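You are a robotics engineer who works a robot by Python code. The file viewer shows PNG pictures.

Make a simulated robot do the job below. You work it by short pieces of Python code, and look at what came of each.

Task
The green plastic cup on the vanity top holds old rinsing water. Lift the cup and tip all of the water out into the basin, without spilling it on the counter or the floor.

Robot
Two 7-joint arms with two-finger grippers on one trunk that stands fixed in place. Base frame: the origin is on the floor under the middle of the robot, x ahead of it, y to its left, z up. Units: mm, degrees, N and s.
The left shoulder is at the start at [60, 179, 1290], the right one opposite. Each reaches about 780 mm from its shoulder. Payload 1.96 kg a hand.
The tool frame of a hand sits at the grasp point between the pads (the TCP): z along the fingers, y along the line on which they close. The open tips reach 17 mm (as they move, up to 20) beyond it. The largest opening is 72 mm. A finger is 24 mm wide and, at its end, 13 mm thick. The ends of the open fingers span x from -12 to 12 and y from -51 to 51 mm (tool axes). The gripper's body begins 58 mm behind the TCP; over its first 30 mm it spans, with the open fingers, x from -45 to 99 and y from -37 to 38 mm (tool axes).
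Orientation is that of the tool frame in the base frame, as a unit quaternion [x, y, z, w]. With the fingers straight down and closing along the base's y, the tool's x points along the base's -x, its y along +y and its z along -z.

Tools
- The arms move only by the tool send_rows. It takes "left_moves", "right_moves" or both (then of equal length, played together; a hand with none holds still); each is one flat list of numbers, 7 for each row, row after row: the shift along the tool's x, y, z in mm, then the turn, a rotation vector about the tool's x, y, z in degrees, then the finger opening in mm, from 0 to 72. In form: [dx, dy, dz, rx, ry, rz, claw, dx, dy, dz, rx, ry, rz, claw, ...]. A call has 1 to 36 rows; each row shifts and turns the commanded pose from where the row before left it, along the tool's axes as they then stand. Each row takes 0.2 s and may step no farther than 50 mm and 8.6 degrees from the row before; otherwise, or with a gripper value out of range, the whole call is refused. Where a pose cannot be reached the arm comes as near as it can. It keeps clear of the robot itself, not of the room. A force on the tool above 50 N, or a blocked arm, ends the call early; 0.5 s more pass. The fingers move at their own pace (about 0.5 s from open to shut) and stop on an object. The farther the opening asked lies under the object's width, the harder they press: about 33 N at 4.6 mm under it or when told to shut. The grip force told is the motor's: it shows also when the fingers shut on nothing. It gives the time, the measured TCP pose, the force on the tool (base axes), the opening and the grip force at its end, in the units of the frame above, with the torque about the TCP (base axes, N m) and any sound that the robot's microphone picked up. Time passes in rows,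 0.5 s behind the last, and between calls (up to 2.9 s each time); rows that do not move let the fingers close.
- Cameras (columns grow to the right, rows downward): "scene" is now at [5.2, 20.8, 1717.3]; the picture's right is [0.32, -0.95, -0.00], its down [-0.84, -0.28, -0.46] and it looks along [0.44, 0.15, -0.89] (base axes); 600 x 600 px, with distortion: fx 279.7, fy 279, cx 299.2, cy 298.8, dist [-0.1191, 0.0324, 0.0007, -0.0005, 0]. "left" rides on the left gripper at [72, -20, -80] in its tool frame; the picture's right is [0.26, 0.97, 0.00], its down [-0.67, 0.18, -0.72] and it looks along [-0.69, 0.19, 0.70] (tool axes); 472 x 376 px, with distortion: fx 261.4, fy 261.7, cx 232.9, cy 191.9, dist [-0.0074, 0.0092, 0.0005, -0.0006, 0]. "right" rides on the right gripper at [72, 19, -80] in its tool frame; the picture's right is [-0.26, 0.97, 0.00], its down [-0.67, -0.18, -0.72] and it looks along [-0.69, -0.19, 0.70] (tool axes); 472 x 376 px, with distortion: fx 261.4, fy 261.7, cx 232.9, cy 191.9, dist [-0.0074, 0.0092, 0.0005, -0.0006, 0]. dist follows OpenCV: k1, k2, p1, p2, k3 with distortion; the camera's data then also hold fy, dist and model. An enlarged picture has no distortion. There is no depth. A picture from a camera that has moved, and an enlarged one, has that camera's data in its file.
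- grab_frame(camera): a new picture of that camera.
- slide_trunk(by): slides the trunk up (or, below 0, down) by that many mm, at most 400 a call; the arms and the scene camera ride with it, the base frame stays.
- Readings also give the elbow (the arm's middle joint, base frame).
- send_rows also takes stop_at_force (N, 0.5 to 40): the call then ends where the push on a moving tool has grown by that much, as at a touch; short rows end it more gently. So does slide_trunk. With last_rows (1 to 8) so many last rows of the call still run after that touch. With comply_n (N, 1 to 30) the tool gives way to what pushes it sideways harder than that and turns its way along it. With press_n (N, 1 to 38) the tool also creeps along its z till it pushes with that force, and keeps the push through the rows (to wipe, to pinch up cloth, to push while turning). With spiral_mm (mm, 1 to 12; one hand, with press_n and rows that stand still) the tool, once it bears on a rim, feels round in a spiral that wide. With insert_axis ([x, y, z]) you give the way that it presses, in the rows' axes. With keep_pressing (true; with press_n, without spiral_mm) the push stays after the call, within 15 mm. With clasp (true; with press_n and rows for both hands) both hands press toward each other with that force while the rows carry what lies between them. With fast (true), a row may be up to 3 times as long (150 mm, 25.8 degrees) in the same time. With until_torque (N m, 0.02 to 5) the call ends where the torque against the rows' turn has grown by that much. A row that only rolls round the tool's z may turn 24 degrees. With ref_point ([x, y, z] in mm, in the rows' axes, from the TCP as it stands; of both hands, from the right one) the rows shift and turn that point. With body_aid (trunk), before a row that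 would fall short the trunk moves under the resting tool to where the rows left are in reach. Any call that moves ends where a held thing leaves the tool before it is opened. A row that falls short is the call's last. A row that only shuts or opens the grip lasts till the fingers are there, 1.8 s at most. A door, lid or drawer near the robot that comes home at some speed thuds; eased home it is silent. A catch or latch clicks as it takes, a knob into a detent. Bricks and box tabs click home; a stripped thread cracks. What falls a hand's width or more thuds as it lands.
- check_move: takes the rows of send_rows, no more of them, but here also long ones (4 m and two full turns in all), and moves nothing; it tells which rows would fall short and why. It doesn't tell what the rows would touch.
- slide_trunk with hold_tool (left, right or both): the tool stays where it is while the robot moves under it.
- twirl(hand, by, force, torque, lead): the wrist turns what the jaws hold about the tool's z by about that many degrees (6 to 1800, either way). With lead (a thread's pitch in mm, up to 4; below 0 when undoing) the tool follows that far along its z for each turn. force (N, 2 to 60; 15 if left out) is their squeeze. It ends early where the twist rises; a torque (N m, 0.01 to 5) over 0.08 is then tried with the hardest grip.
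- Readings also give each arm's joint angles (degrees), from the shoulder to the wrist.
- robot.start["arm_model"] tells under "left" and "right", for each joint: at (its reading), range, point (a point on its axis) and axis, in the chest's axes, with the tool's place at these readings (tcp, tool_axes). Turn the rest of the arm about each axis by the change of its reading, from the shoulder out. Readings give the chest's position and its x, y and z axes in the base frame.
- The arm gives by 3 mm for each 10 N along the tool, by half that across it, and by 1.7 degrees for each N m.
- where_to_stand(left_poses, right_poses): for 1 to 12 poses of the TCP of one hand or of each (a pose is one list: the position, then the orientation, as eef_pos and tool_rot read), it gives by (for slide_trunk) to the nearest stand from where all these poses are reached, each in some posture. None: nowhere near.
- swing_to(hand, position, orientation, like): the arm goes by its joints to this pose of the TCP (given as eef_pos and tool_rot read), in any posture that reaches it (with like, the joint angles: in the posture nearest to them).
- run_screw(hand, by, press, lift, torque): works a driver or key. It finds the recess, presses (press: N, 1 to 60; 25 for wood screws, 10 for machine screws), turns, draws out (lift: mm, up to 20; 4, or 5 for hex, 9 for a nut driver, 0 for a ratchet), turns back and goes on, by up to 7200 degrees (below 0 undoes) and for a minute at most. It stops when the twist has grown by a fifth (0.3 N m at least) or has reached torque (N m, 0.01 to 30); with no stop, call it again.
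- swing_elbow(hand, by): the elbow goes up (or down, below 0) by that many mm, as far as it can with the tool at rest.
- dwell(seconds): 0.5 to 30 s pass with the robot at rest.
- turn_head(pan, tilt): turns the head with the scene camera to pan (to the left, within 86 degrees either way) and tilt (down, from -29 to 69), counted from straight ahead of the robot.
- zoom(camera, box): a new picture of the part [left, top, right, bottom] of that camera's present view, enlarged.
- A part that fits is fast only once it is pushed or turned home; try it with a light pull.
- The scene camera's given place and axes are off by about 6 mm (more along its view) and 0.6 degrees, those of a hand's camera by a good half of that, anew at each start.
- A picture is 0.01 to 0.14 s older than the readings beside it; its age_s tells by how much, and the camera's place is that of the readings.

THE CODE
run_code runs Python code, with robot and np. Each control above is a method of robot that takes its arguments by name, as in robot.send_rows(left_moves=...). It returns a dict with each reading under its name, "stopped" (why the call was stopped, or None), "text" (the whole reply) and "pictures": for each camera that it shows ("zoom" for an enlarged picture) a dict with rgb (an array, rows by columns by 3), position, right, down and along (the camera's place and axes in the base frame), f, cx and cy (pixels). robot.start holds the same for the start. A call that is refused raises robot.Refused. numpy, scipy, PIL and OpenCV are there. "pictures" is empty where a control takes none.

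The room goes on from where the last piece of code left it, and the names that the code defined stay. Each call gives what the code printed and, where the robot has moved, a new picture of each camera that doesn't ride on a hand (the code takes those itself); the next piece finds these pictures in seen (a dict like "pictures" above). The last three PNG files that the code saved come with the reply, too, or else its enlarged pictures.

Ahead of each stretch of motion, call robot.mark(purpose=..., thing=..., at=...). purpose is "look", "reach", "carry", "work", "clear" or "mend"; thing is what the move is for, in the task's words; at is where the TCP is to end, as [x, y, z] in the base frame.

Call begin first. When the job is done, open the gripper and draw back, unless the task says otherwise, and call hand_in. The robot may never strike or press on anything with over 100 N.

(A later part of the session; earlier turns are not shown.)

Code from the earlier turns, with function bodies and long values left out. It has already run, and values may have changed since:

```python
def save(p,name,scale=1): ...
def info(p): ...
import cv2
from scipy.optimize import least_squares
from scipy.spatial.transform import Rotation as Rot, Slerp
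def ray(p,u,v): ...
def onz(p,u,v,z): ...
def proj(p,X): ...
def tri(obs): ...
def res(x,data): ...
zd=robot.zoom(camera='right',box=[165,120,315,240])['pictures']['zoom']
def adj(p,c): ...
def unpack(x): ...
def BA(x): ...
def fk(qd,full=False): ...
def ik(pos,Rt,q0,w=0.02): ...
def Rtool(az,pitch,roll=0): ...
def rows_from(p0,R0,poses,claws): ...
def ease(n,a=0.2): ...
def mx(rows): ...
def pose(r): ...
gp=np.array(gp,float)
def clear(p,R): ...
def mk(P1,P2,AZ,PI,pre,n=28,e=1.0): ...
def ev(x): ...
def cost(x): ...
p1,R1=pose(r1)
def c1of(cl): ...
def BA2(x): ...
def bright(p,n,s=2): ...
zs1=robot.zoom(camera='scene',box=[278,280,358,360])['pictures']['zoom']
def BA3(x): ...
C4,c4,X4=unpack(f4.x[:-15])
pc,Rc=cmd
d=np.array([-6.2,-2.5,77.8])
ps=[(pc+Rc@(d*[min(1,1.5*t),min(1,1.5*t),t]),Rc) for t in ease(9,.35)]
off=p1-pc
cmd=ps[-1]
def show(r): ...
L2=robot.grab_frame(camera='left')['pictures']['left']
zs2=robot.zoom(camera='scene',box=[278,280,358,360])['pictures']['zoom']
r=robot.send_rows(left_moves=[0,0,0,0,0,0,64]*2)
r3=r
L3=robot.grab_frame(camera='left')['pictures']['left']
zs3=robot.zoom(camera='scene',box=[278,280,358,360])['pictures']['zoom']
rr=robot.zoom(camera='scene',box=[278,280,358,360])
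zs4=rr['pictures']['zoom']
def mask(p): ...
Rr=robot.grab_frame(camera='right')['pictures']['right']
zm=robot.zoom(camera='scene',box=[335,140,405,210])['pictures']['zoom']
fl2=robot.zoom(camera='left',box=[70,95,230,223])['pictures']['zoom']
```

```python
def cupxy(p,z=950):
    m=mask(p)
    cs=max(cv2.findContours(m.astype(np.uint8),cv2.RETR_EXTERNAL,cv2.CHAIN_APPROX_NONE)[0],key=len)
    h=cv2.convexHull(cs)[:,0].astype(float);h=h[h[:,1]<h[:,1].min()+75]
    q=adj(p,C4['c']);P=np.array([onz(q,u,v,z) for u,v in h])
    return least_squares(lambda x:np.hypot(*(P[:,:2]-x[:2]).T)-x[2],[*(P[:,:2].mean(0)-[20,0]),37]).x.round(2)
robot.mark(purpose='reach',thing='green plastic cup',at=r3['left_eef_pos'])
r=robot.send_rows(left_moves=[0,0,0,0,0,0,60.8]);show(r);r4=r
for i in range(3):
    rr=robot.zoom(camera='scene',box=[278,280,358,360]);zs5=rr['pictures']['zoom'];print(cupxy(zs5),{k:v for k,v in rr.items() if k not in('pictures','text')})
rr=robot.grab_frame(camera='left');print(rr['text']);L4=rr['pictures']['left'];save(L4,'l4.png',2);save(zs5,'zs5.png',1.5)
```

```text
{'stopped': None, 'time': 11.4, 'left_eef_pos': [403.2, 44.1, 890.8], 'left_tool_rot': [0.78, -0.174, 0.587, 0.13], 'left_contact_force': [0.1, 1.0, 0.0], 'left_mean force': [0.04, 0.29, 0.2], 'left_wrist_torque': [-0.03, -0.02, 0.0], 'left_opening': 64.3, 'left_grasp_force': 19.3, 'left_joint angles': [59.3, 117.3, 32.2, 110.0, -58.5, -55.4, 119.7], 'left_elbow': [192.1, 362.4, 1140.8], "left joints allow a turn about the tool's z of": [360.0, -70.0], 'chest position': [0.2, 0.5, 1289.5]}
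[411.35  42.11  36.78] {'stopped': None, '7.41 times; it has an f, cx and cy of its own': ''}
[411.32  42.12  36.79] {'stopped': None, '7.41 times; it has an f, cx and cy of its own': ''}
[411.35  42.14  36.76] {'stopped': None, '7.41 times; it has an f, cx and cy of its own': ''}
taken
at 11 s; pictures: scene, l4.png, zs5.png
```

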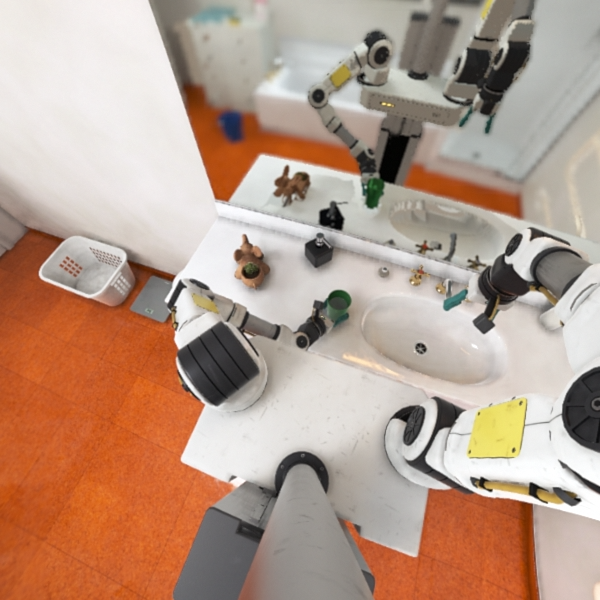

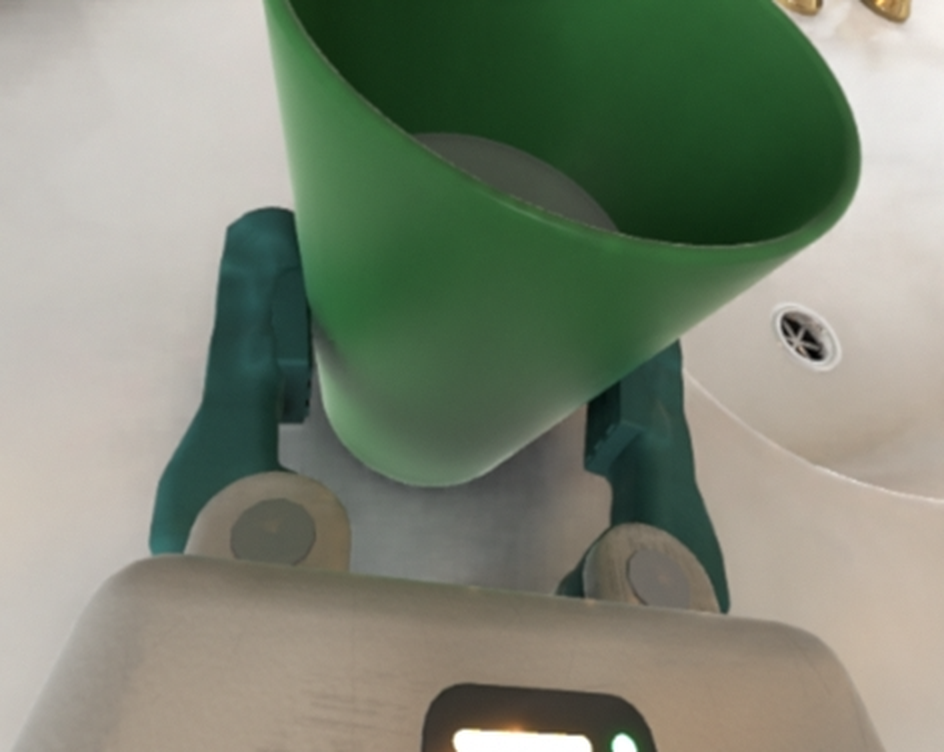

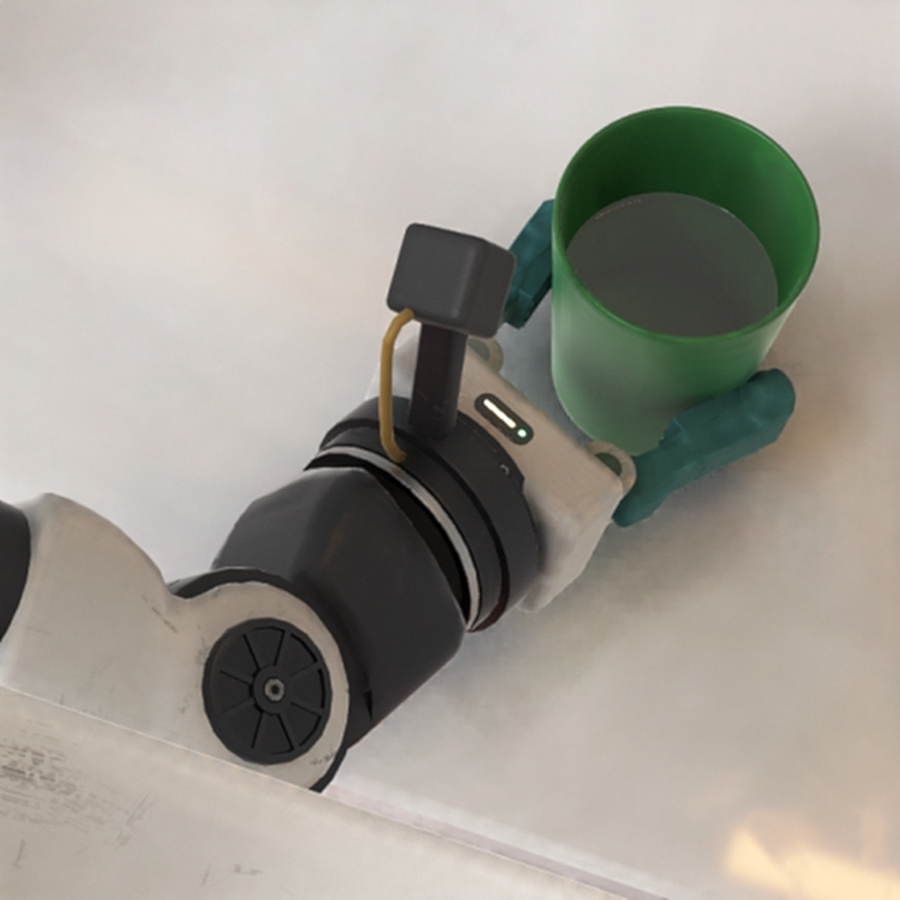

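```python
zz_=robot.zoom(camera='scene',box=[278,280,358,360])['pictures']['zoom'];cc=cupxy(zz_);print(cc)
CL=60.8
pg,Rg=pose(r4)
if np.hypot(cc[0]-411.35,cc[1]-42.1)<0.5:
    ps=[(pg+[0,0,15*t],Rg) for t in ease(4,.4)]
    robot.mark(purpose='carry',thing='green plastic cup',at=ps[-1][0].round(1).tolist())
    r=robot.send_rows(left_moves=rows_from(pg,Rg,ps,CL));cmd=ps[-1];show(r);r5=r
    L5=robot.grab_frame(camera='left')['pictures']['left'];save(L5,'l5.png',2)
    zs6=robot.zoom(camera='scene',box=[278,280,358,360])['pictures']['zoom'];save(zs6,'zs6.png',1.5);print(cupxy(zs6,965))
    print((mask(L5)^mask(L4)).sum())
```

```text
[411.36  42.13  36.75]
{'stopped': None, 'time': 12.5, 'left_eef_pos': [400.8, 45.2, 905.1], 'left_tool_rot': [0.78, -0.175, 0.587, 0.131], 'left_contact_force': [0.1, -0.4, -2.2], 'left_wrist_torque': [-0.01, 0.04, -0.02], 'left_opening': 64.3, 'left_grasp_force': 19.9, 'left_joint angles': [60.0, 115.4, 32.7, 113.4, -56.7, -55.6, 117.8], 'left_elbow': [190.6, 370.3, 1148.1], "left joints allow a turn about the tool's z of": [360.0, -70.0], 'chest position': [0.2, 0.4, 1289.5]}
[410.51  42.23  36.76]
432
at 13 s; pictures: scene, l5.png, zs6.png
```

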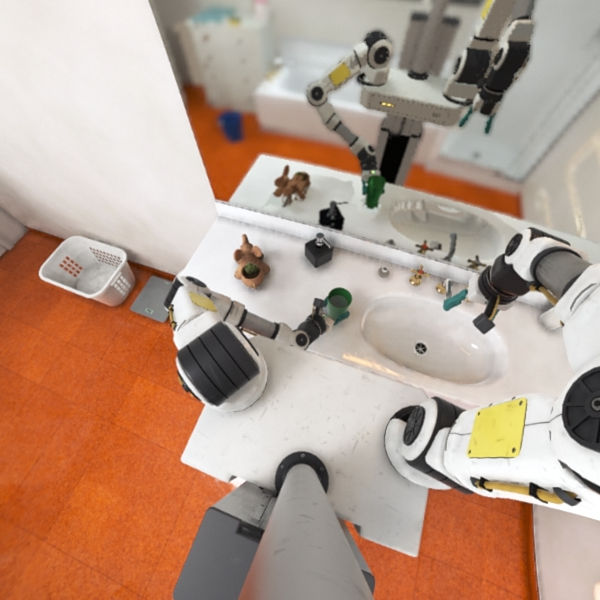

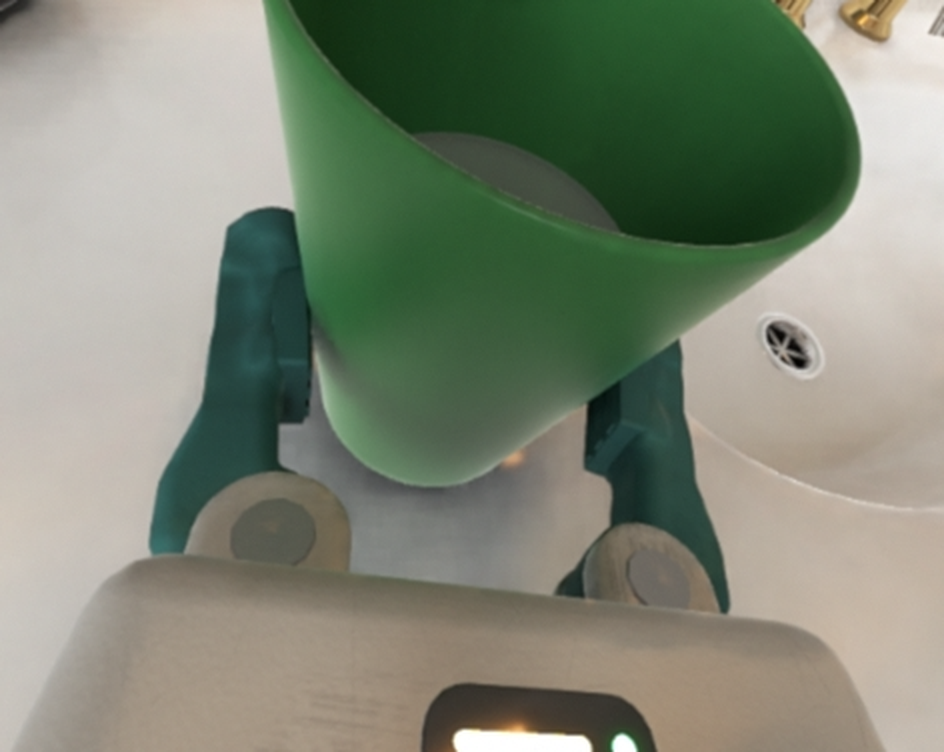

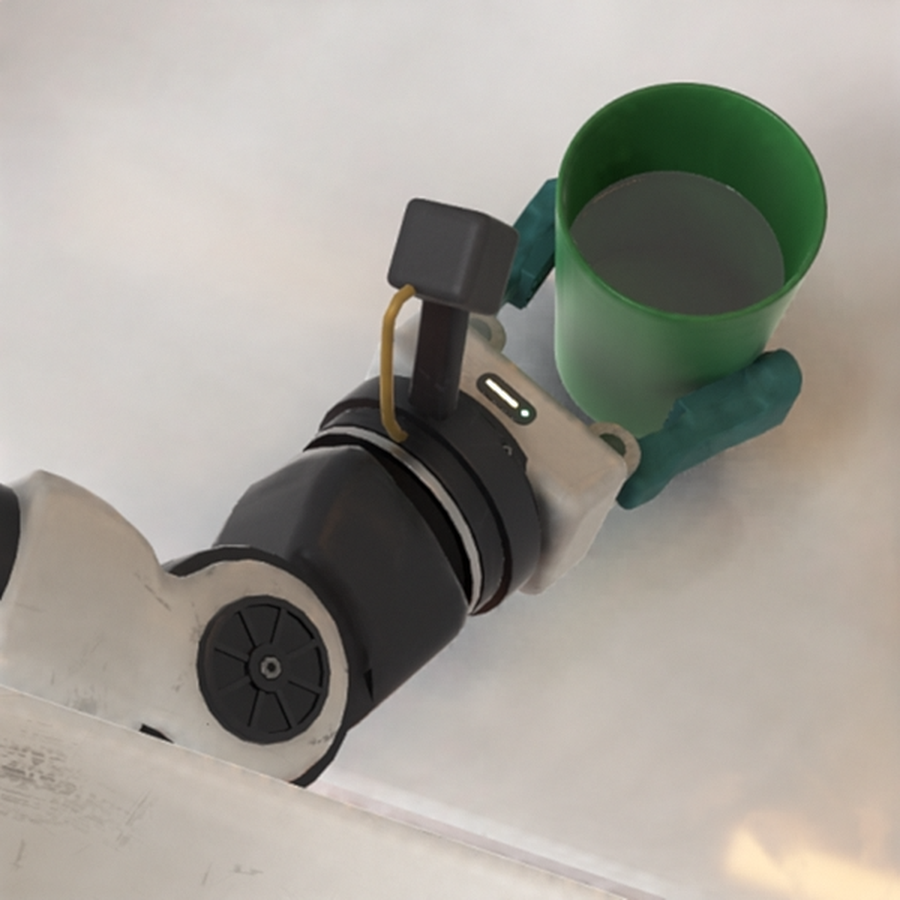

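```python
q=adj(zd,C4['r'])
for u,v in[(350,152),(360,260),(437,435)]:
    o,dd=ray(q,u/2,v/2);print('spout',(o+dd*(-299-o[1])/dd[1]).round())
cb=Rg.T@(np.array([411.3,41.5,852.])-pg);cu=Rg.T@[0,0,1.];print(cb,cu)
def lip(R):
    u=R@cu;dn=np.array([0,0,-1.])+u*u[2];dn/=np.linalg.norm(dn);return R@(cb+98*cu)+37*dn
def Rr_(a): return Rg@Rot.from_rotvec([0,0,np.radians(a)]).as_matrix()
LIP=np.array([432,-232.])
def pour_pose(a):
    R=Rr_(a);return np.r_[LIP-lip(R)[:2],945],R
for a in(35,50,65,80,95,110,125,135):
    p,R=pour_pose(a);W=p+gp@R.T
    print(a,'tilt',round(np.degrees(np.arccos((R@cu)[2]))),p.round(),'lip',(p+lip(R)).round(),'base',(p+R@cb).round(),'low hand',W[W[:,2].argmin()].round())
pa=cmd[0];pb=pour_pose(35)[0]
P1=pa+[0,0,35];P2=pb+[-10,110,0]
carry=[((1-t)**3*pa+3*t*(1-t)**2*P1+3*t*t*(1-t)*P2+t**3*pb,Rr_(35*max(0,(t-.6)/.4)**1.6)) for t in ease(18,.35)]
print(mx(rows_from(*cmd,carry,CL)))
print(robot.check_move(left_moves=rows_from(*cmd,carry+[pour_pose(a) for a in range(45,136,10)],CL))['text'])
```

```text
spout [ 536. -299.  890.]
spout [ 550. -299.  926.]
spout [ 638. -299.  913.]
[-34.94256383  -1.02240715  18.86218218] [ 0.96082068 -0.00147579 -0.27716681]
35 tilt 34 [ 456. -173.  945.] lip [ 432. -232.  974.] base [ 475. -158.  913.] low hand [ 449. -208.  902.]
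50 tilt 48 [ 462. -169.  945.] lip [ 432. -232.  957.] base [ 484. -150.  919.] low hand [ 457. -193.  894.]
65 tilt 62 [ 465. -170.  945.] lip [ 432. -232.  940.] base [ 492. -147.  927.] low hand [ 465. -182.  890.]
80 tilt 76 [ 466. -174.  945.] lip [ 432. -232.  922.] base [ 496. -150.  935.] low hand [ 472. -174.  889.]
95 tilt 90 [ 465. -182.  945.] lip [ 432. -232.  906.] base [ 497. -159.  944.] low hand [ 466. -191.  890.]
110 tilt 104 [ 461. -193.  945.] lip [ 432. -232.  893.] base [ 495. -173.  952.] low hand [ 468. -189.  889.]
125 tilt 117 [ 455. -205.  945.] lip [ 432. -232.  883.] base [ 488. -190.  960.] low hand [ 357. -224.  877.]
135 tilt 125 [ 449. -213.  945.] lip [ 432. -232.  878.] base [ 482. -202.  964.] low hand [ 356. -217.  868.]
(18, np.float64(26.2), np.float64(6.74))
every row is in reach
at 13 s; pictures: scene
```

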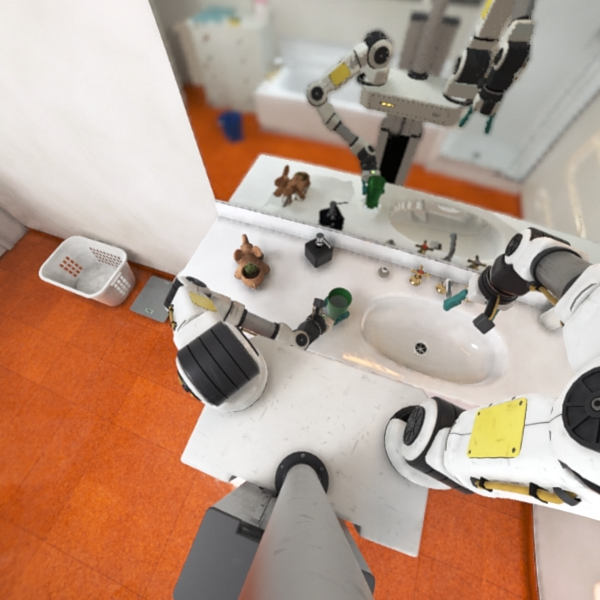

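```python
def pour_pose(a):
    R=Rr_(a);return np.r_[LIP-lip(R)[:2],np.interp(a,[30,60,135],[930,930,942])],R
pb=pour_pose(30)[0];P1=pa+[0,0,28];P2=pb+[-15,100,0]
carry=[((1-t)**3*pa+3*t*(1-t)**2*P1+3*t*t*(1-t)*P2+t**3*pb,Rr_(30*max(0,(t-.6)/.4)**1.6)) for t in ease(20,.35)]
robot.mark(purpose='carry',thing='green plastic cup',at=pb.round(1).tolist())
r=robot.send_rows(left_moves=rows_from(*cmd,carry,CL));cmd=carry[-1];show(r)
def look():
    global Lk,Rk,Zk
    Lk=robot.grab_frame(camera='left')['pictures']['left'];save(Lk,'l.png',2)
    Rk=robot.grab_frame(camera='right')['pictures']['right'];save(Rk,'r.png',2)
    Zk=robot.zoom(camera='scene',box=[310,250,490,430])['pictures']['zoom'];save(Zk,'z.png',1.5)
look()
```

```text
{'stopped': None, 'time': 17.9, 'left_eef_pos': [452.0, -174.6, 930.6], 'left_tool_rot': [0.708, -0.369, 0.602, -0.026], 'left_contact_force': [0.1, 0.0, -2.7], 'left_wrist_torque': [0.03, 0.03, -0.05], 'left_opening': 64.3, 'left_grasp_force': 19.7, 'left_joint angles': [1.8, 113.0, 54.9, 87.1, -20.0, -69.2, 90.1], 'left_elbow': [302.4, 157.5, 1167.9], "left joints allow a turn about the tool's z of": [300.0, -10.0], 'chest position': [1.9, -1.0, 1289.7]}
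at 18 s; pictures: scene, l.png, r.png, z.png
```

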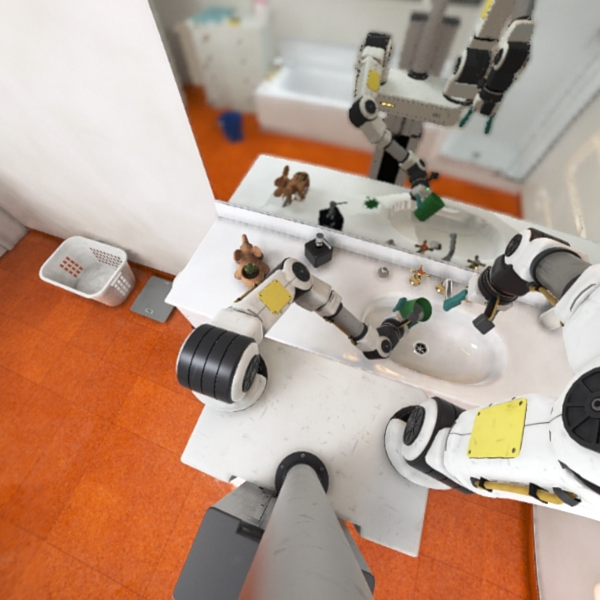

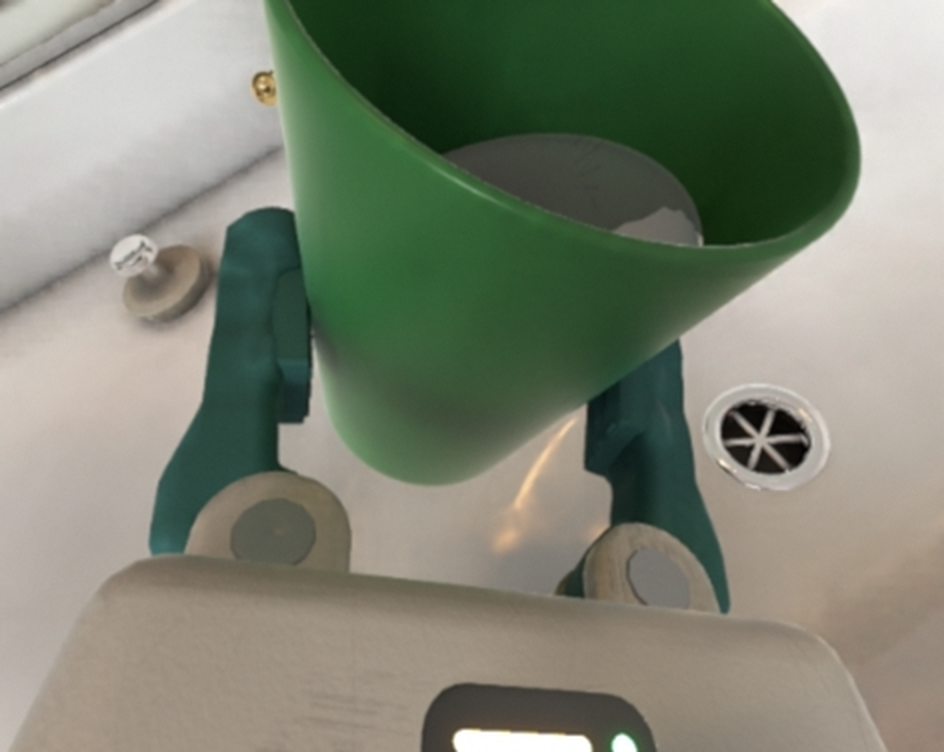

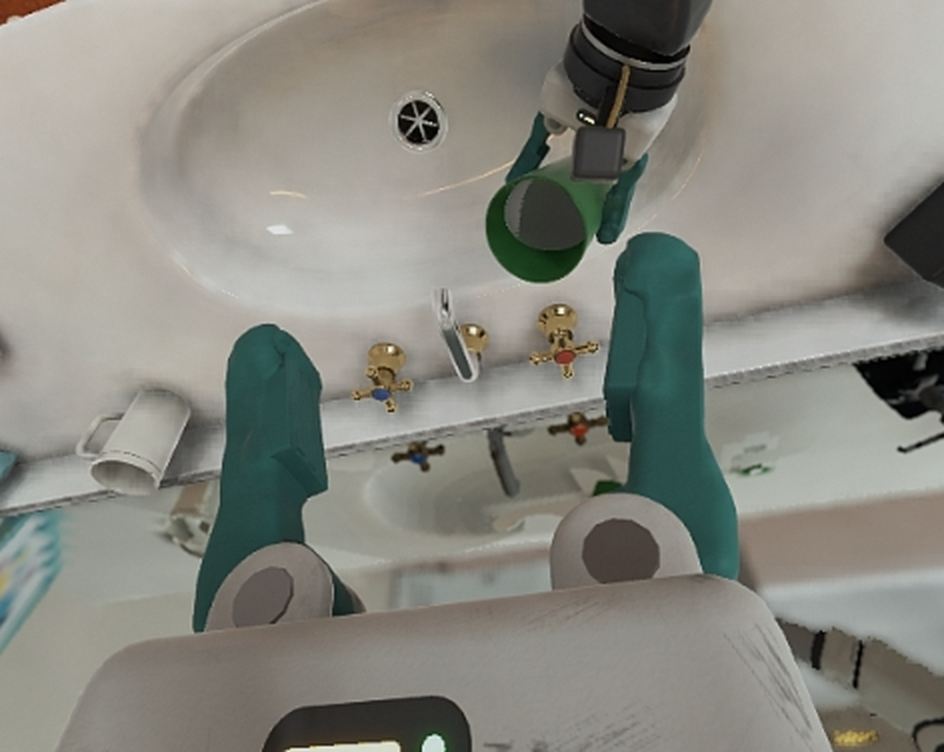

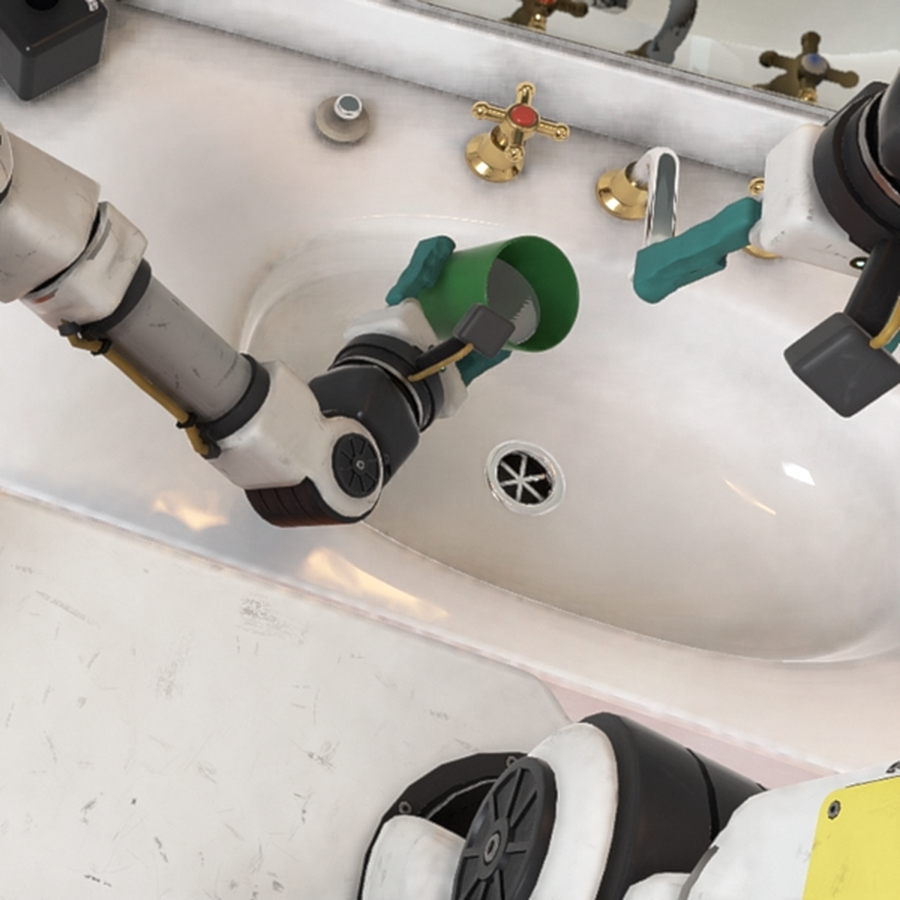

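```python
st=np.array([2,4,4.5,4,3,2.5]+[2]*20+[2.5,3.5,4.5,5.5,6,6,5,4,2,1]);ang=30+np.cumsum(st);print(len(st),ang[-1])
pp=[pour_pose(a) for a in ang]
robot.mark(purpose='work',thing='water in the green plastic cup, into the basin',at=pp[-1][0].round(1).tolist())
r=robot.send_rows(left_moves=rows_from(*cmd,pp,CL));cmd=pp[-1];show(r)
if r['stopped'] is None:
    r=robot.dwell(seconds=1.5);show(r)
look()
```

```text
36 130.0
{'stopped': None, 'time': 25.4, 'left_eef_pos': [449.7, -208.3, 940.8], 'left_tool_rot': [-0.172, 0.78, -0.366, 0.477], 'left_contact_force': [0.0, 0.8, -0.6], 'left_wrist_torque': [0.01, -0.01, 0.03], 'left_opening': 64.3, 'left_grasp_force': 18.4, 'left_joint angles': [-23.6, 92.6, 34.5, 83.1, 6.7, -71.3, 13.6], 'left_elbow': [296.9, 51.1, 1250.9], "left joints allow a turn about the tool's z of": [210.0, -110.0], 'chest position': [1.7, -1.4, 1289.8]}
{'stopped': None, 'time': 27.1, 'left_eef_pos': [449.8, -208.1, 940.8], 'left_tool_rot': [-0.173, 0.78, -0.366, 0.477], 'left_contact_force': [0.3, -0.7, -0.1], 'left_mean force': [0.06, 0.03, -0.59], 'left_wrist_torque': [0.03, 0.03, -0.01], 'left_opening': 64.3, 'left_grasp_force': 17.4, 'left_joint angles': [-23.6, 92.6, 34.6, 83.1, 6.7, -71.3, 13.6], 'left_elbow': [296.9, 51.1, 1250.9], 'chest position': [1.7, -1.3, 1289.8]}
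at 27 s; pictures: scene, l.png, r.png, z.png
```

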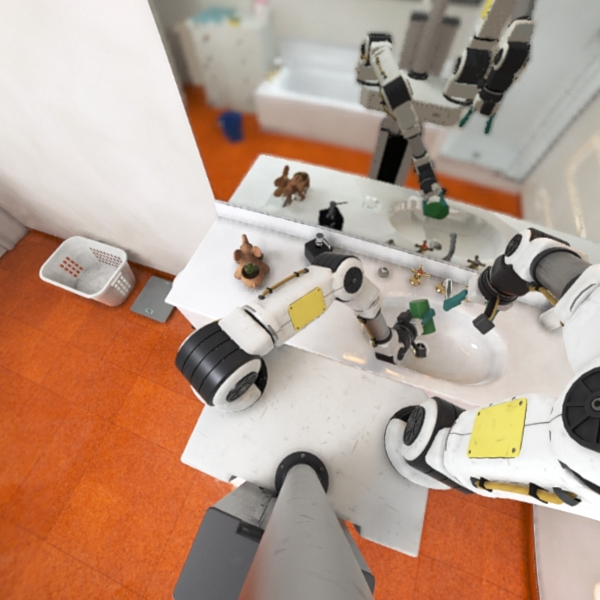

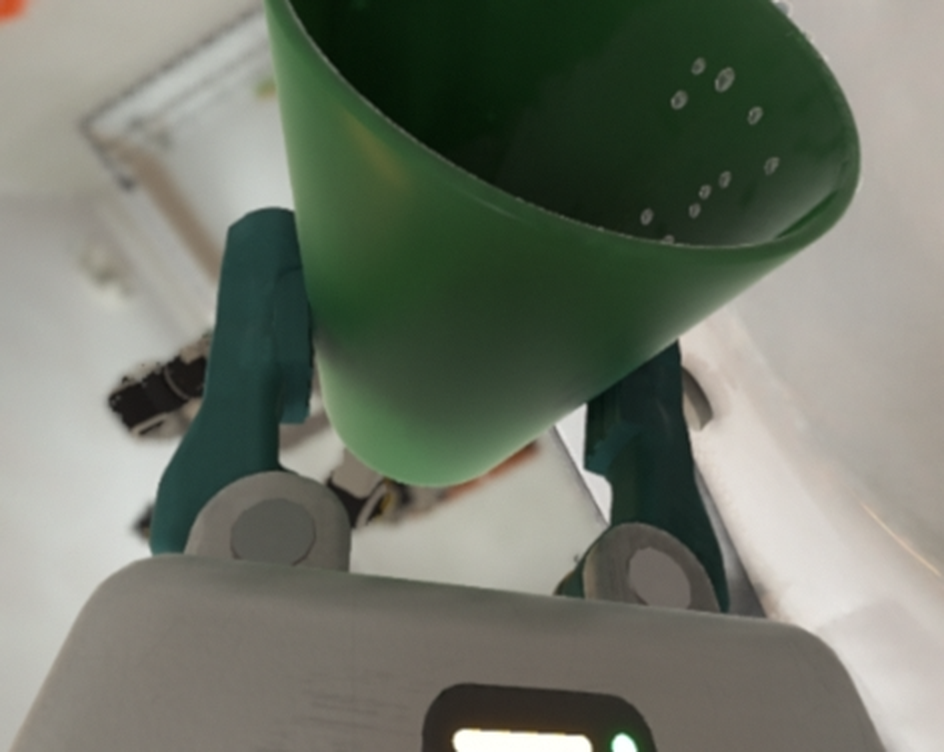

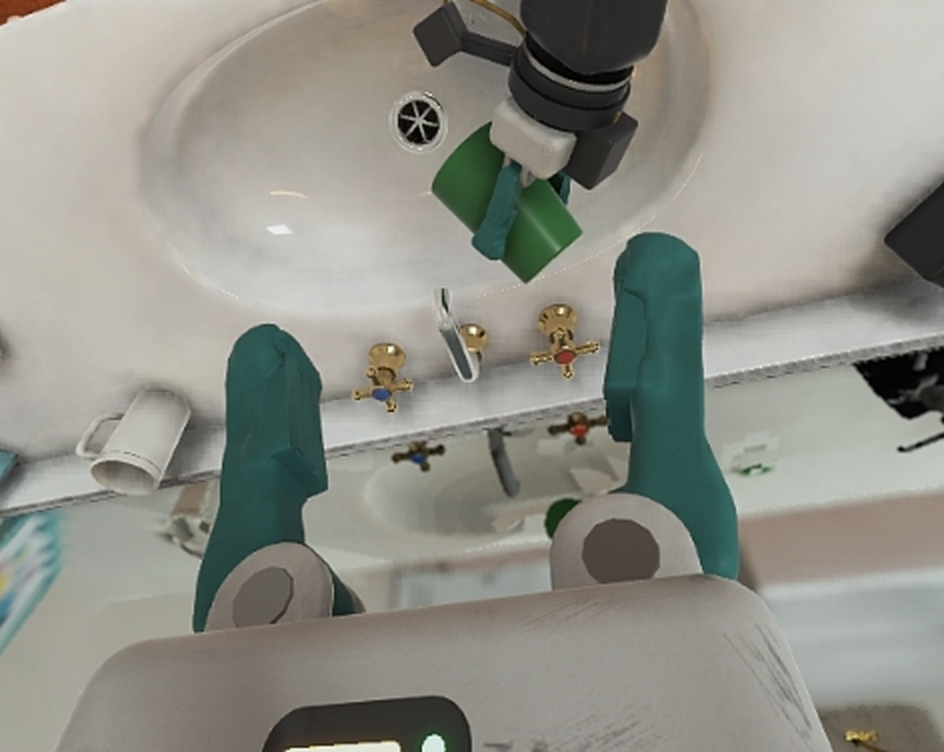

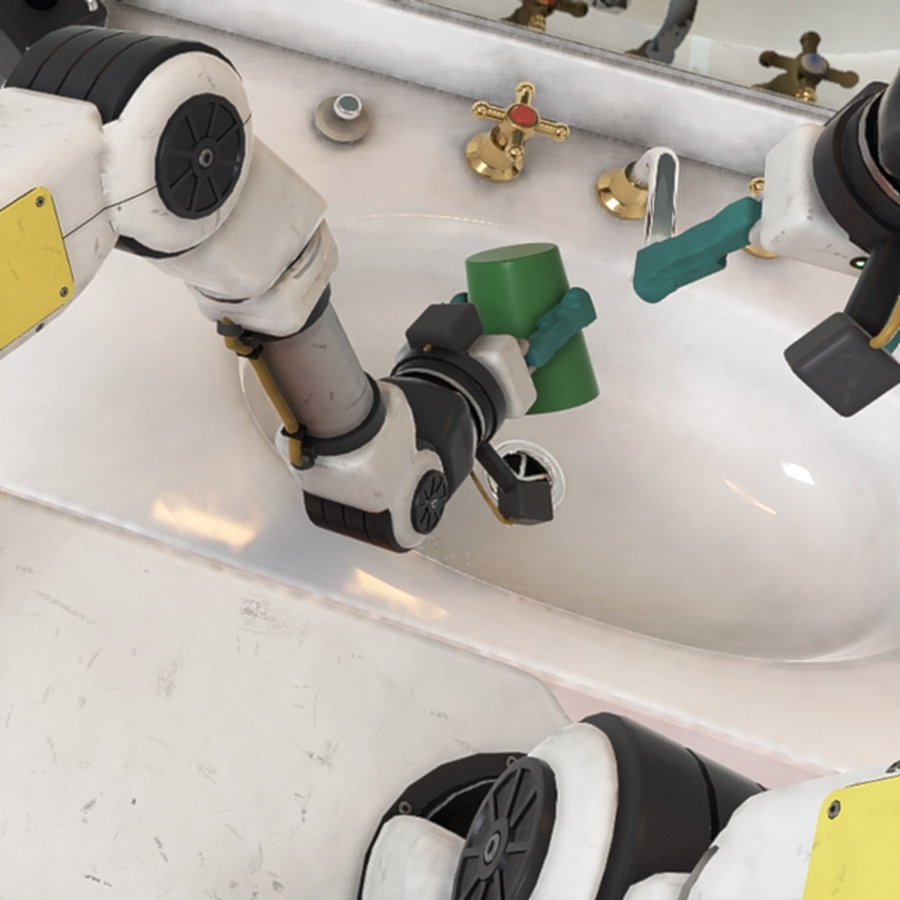

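```python
pe=pg+[-1,0.5,5];ps_=cmd[0]
P1=ps_+[0,60,5];P2=pe+[0,-5,60]
N=30;tr=np.r_[ease(22,.22),np.ones(8)];tp=np.r_[np.zeros(6),ease(24,.4)]
back=[((1-t)**3*ps_+3*t*(1-t)**2*P1+3*t*t*(1-t)*P2+t**3*pe,Rr_(130*(1-a))) for t,a in zip(tp,tr)]
print(mx(rows_from(*cmd,back,CL)))
for (p,R),a in list(zip(back,tr))[1::2]: print(p.round(),round(130*(1-a)))
print(robot.check_move(left_moves=rows_from(*cmd,back+[(pg,Rg),(pg-70*Rg[:,2]+[0,0,10],Rg)],CL))['text'])
zb_=robot.zoom(camera='scene',box=[370,325,450,405])['pictures']['zoom'];save(zb_,'zb.png',1.5)
```

```text
(30, np.float64(24.0), np.float64(7.57))
[ 452. -209.  941.] 127
[ 452. -209.  941.] 117
[ 452. -209.  941.] 103
[ 452. -206.  941.] 88
[ 452. -197.  942.] 73
[ 450. -180.  943.] 57
[ 445. -150.  944.] 42
[ 437. -108.  945.] 27
[427. -61. 943.] 13
[417. -18. 937.] 3
[409.  16. 927.] 0
[405.  34. 916.] 0
[403.  42. 906.] 0
[402.  44. 898.] 0
[402.  45. 896.] 0
every row is in reach
at 27 s; pictures: scene, zb.png
```

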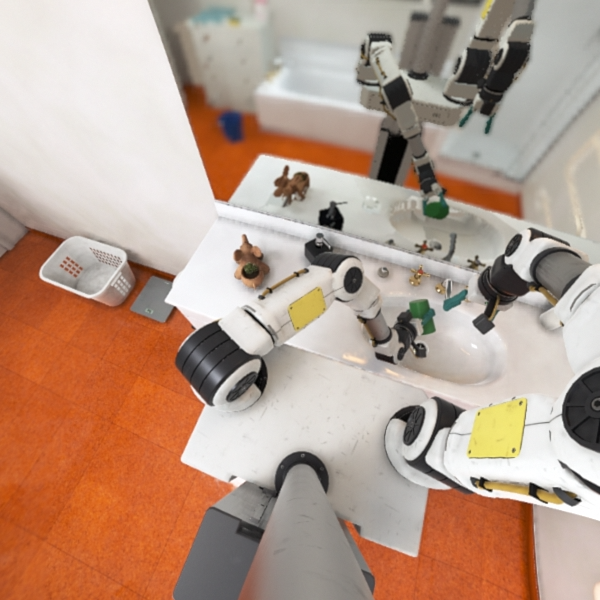

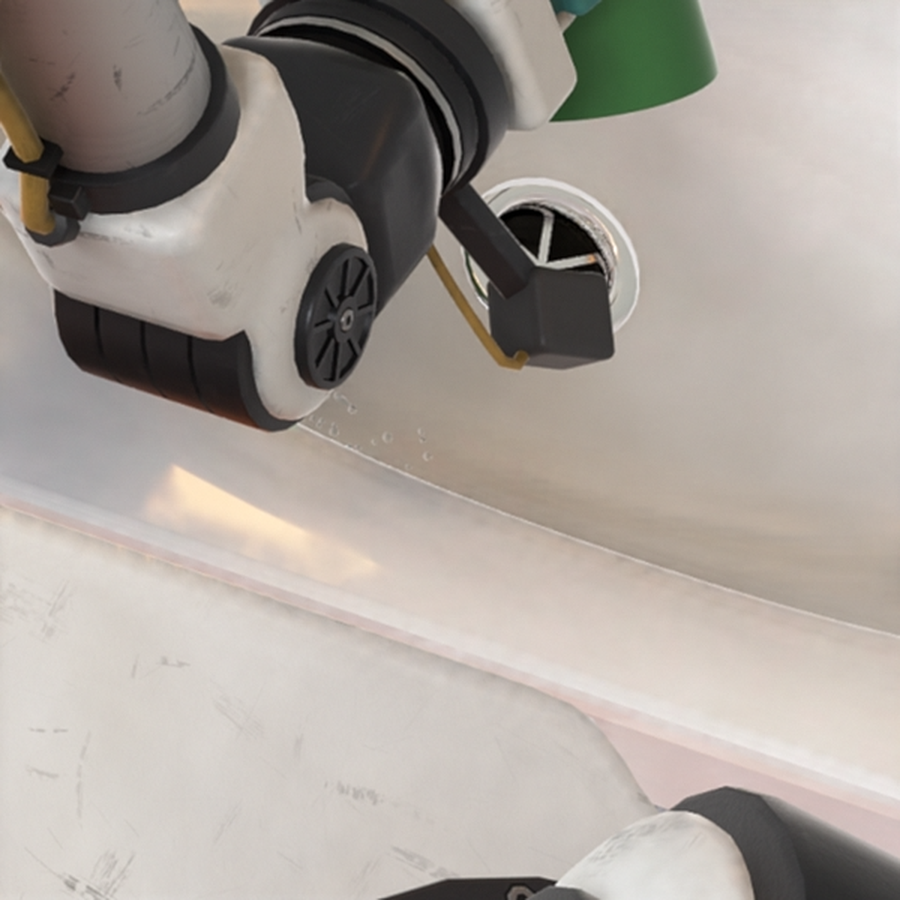

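```python
robot.mark(purpose='carry',thing='green plastic cup',at=(pe-[0,0,5]).round(1).tolist())
r=robot.send_rows(left_moves=rows_from(*cmd,back,CL));cmd=back[-1];show(r)
pm,Rm=pose(r);err=np.degrees(Rot.from_matrix(Rg.T@Rm).magnitude());print(err)
if r['stopped'] is None and err<1.5:
    dz=pm[2]-pg[2]+0.6
    ps=[(cmd[0]-[0,0,dz*t],Rg) for t in (.4,.7,.88,1)]
    r=robot.send_rows(left_moves=rows_from(*cmd,ps,CL),stop_at_force=3);cmd=ps[-1];show(r)
Lk=robot.grab_frame(camera='left')['pictures']['left'];save(Lk,'l.png',2)
Zk=robot.zoom(camera='scene',box=[278,270,378,370])['pictures']['zoom'];save(Zk,'z.png',1.5)
zr2=robot.zoom(camera='right',box=[382,0,472,72])['pictures']['zoom'];save(zr2,'r.png',1.5)
```

```text
{'stopped': None, 'time': 33.7, 'left_eef_pos': [399.0, 45.9, 896.7], 'left_tool_rot': [0.779, -0.177, 0.587, 0.13], 'left_contact_force': [-0.3, -0.3, 0.1], 'left_wrist_torque': [0.03, -0.03, 0.0], 'left_opening': 64.3, 'left_grasp_force': 17.9, 'left_joint angles': [41.9, 106.9, 27.9, 111.2, -49.5, -69.2, 130.3], 'left_elbow': [255.3, 334.3, 1184.6], "left joints allow a turn about the tool's z of": [330.0, -70.0], 'chest position': [1.9, -0.6, 1291.1]}
0.36122825371982636
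{'stopped': "stopped in row 4 (left hand): the force on the tool changed by as much as was asked; the commanded pose now lies on the row's line, as far along as the tool got", 'time': 35.1, 'left_eef_pos': [401.0, 45.1, 892.4], 'left_tool_rot': [0.779, -0.177, 0.587, 0.13], 'left_contact_force': [-0.1, 0.1, -1.7], 'left_wrist_torque': [0.03, 0.01, 0.01], 'left_opening': 64.3, 'left_grasp_force': 18.1, 'left_joint angles': [41.5, 107.7, 27.8, 109.9, -49.8, -69.1, 130.7], 'left_elbow': [257.9, 330.4, 1179.3], "left joints allow a turn about the tool's z of": [330.0, -70.0], 'chest position': [1.9, -0.6, 1291.0]}
at 35 s; pictures: scene, l.png, z.png, r.png
```

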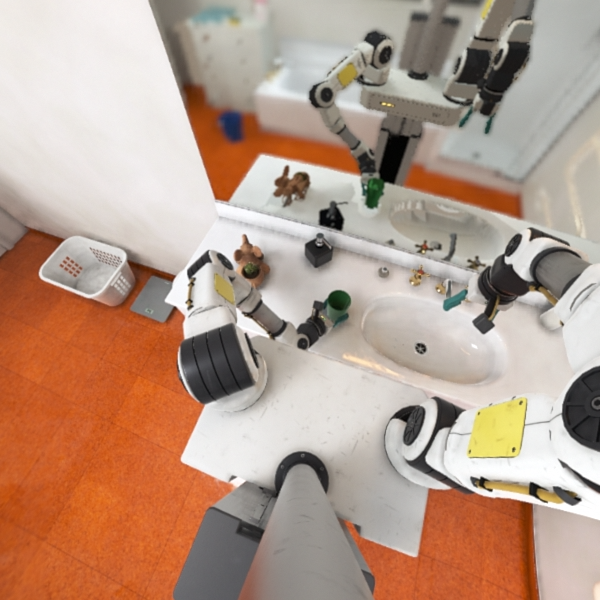

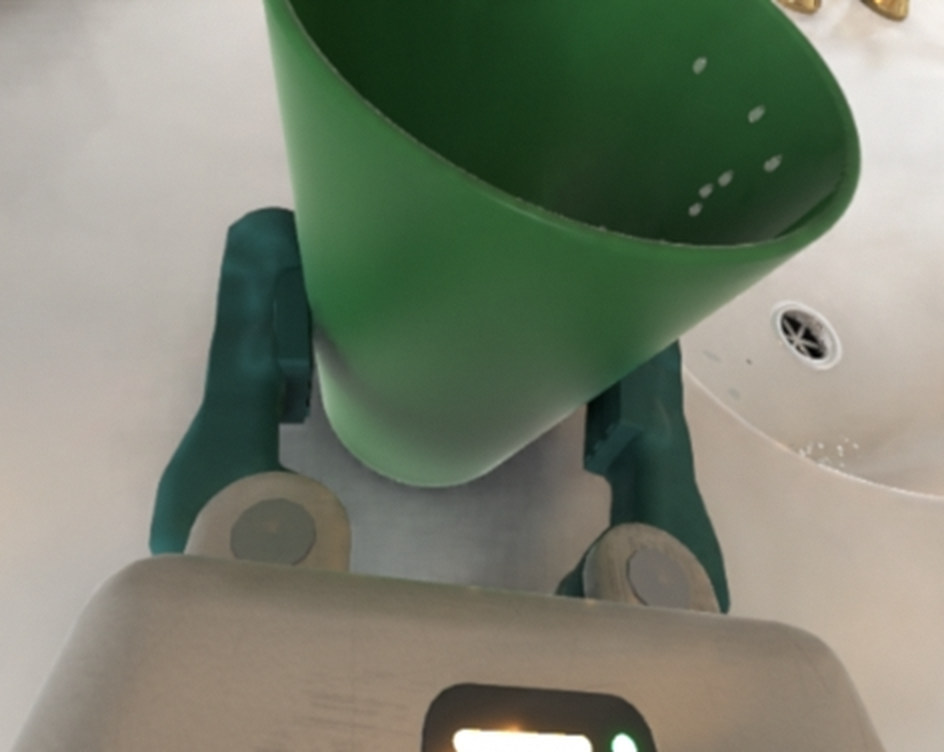

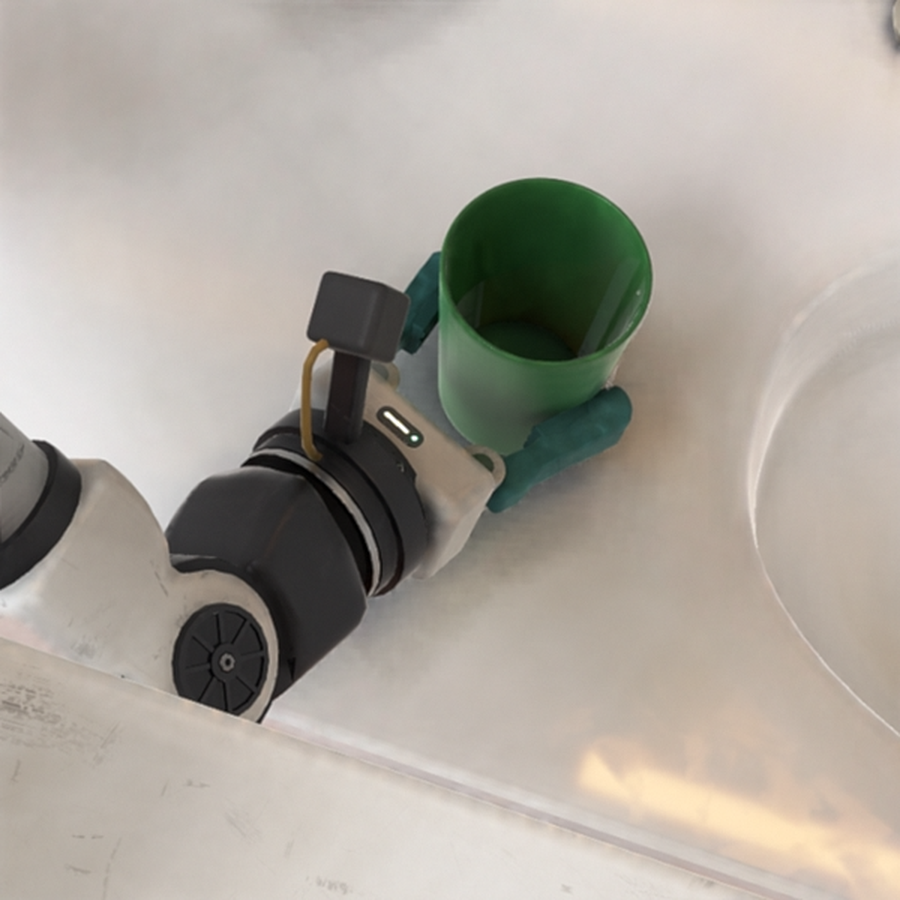

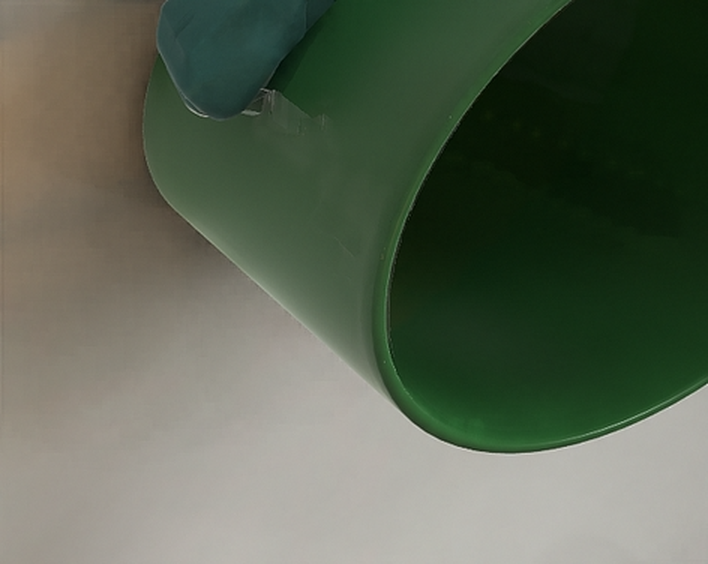

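```python
pm,Rm=pose(r)
ps=[(pm,Rm)]*2+[(pm-85*t*Rm[:,2]+np.array([0,0,25])*t**3,Rm) for t in ease(9,.4)]
rows=rows_from(pm,Rm,ps,72)
ck=robot.check_move(left_moves=rows);print(ck['text'])
if 'every row is in reach' in ck['text']:
    robot.mark(purpose='clear',thing='green plastic cup',at=ps[-1][0].round(1).tolist())
    r=robot.send_rows(left_moves=rows);print(r['text'])
Lk=robot.grab_frame(camera='left')['pictures']['left'];save(Lk,'l.png',2)
Zk=robot.zoom(camera='scene',box=[290,270,400,380])['pictures']['zoom'];save(Zk,'z.png',1.5)
Zk2=robot.zoom(camera='scene',box=[340,260,520,440])['pictures']['zoom'];save(Zk2,'z2.png',1.5)
```

```text
every row is in reach
time: 37.9
left_eef_pos: [326.3, 81.2, 941.0]
left_tool_rot: [0.78, -0.176, 0.587, 0.13]
left_contact_force: [0.0, 0.0, -0.9]
left_wrist_torque: [-0.03, 0.0, -0.02]
left_opening: 72.0
left_grasp_force: 0.2
left_joint angles: [49.3, 99.6, 17.7, 129.0, -56.0, -78.5, 126.9]
left_elbow: [237.7, 367.4, 1212.9]
right_eef_pos: [333.7, -225.0, 1222.6]
right_tool_rot: [0.0, 1.0, 0.001, 0.001]
right_contact_force: [1.2, 0.0, -0.2]
right_wrist_torque: [0.01, 0.05, 0.03]
right_opening: 72.0
right_grasp_force: 0.0
right_joint angles: [8.8, -7.3, -0.8, 132.4, -0.1, 55.0, -9.5]
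right_elbow: [61.4, -177.6, 1561.6]
left joints allow a turn about the tool's z of: [350.0, -60.0]
trunk travel left (down, up): [-836.0, 154.0]
chest position: [1.6, -0.4, 1291.1]
chest axes: [[1.0, 0.0, -0.0009], [0.0, 1.0, -0.0003], [0.0009, 0.0003, 1.0]]
head pan, tilt: [18.7, 62.3]
at 38 s; pictures: scene, l.png, z.png, z2.png
```

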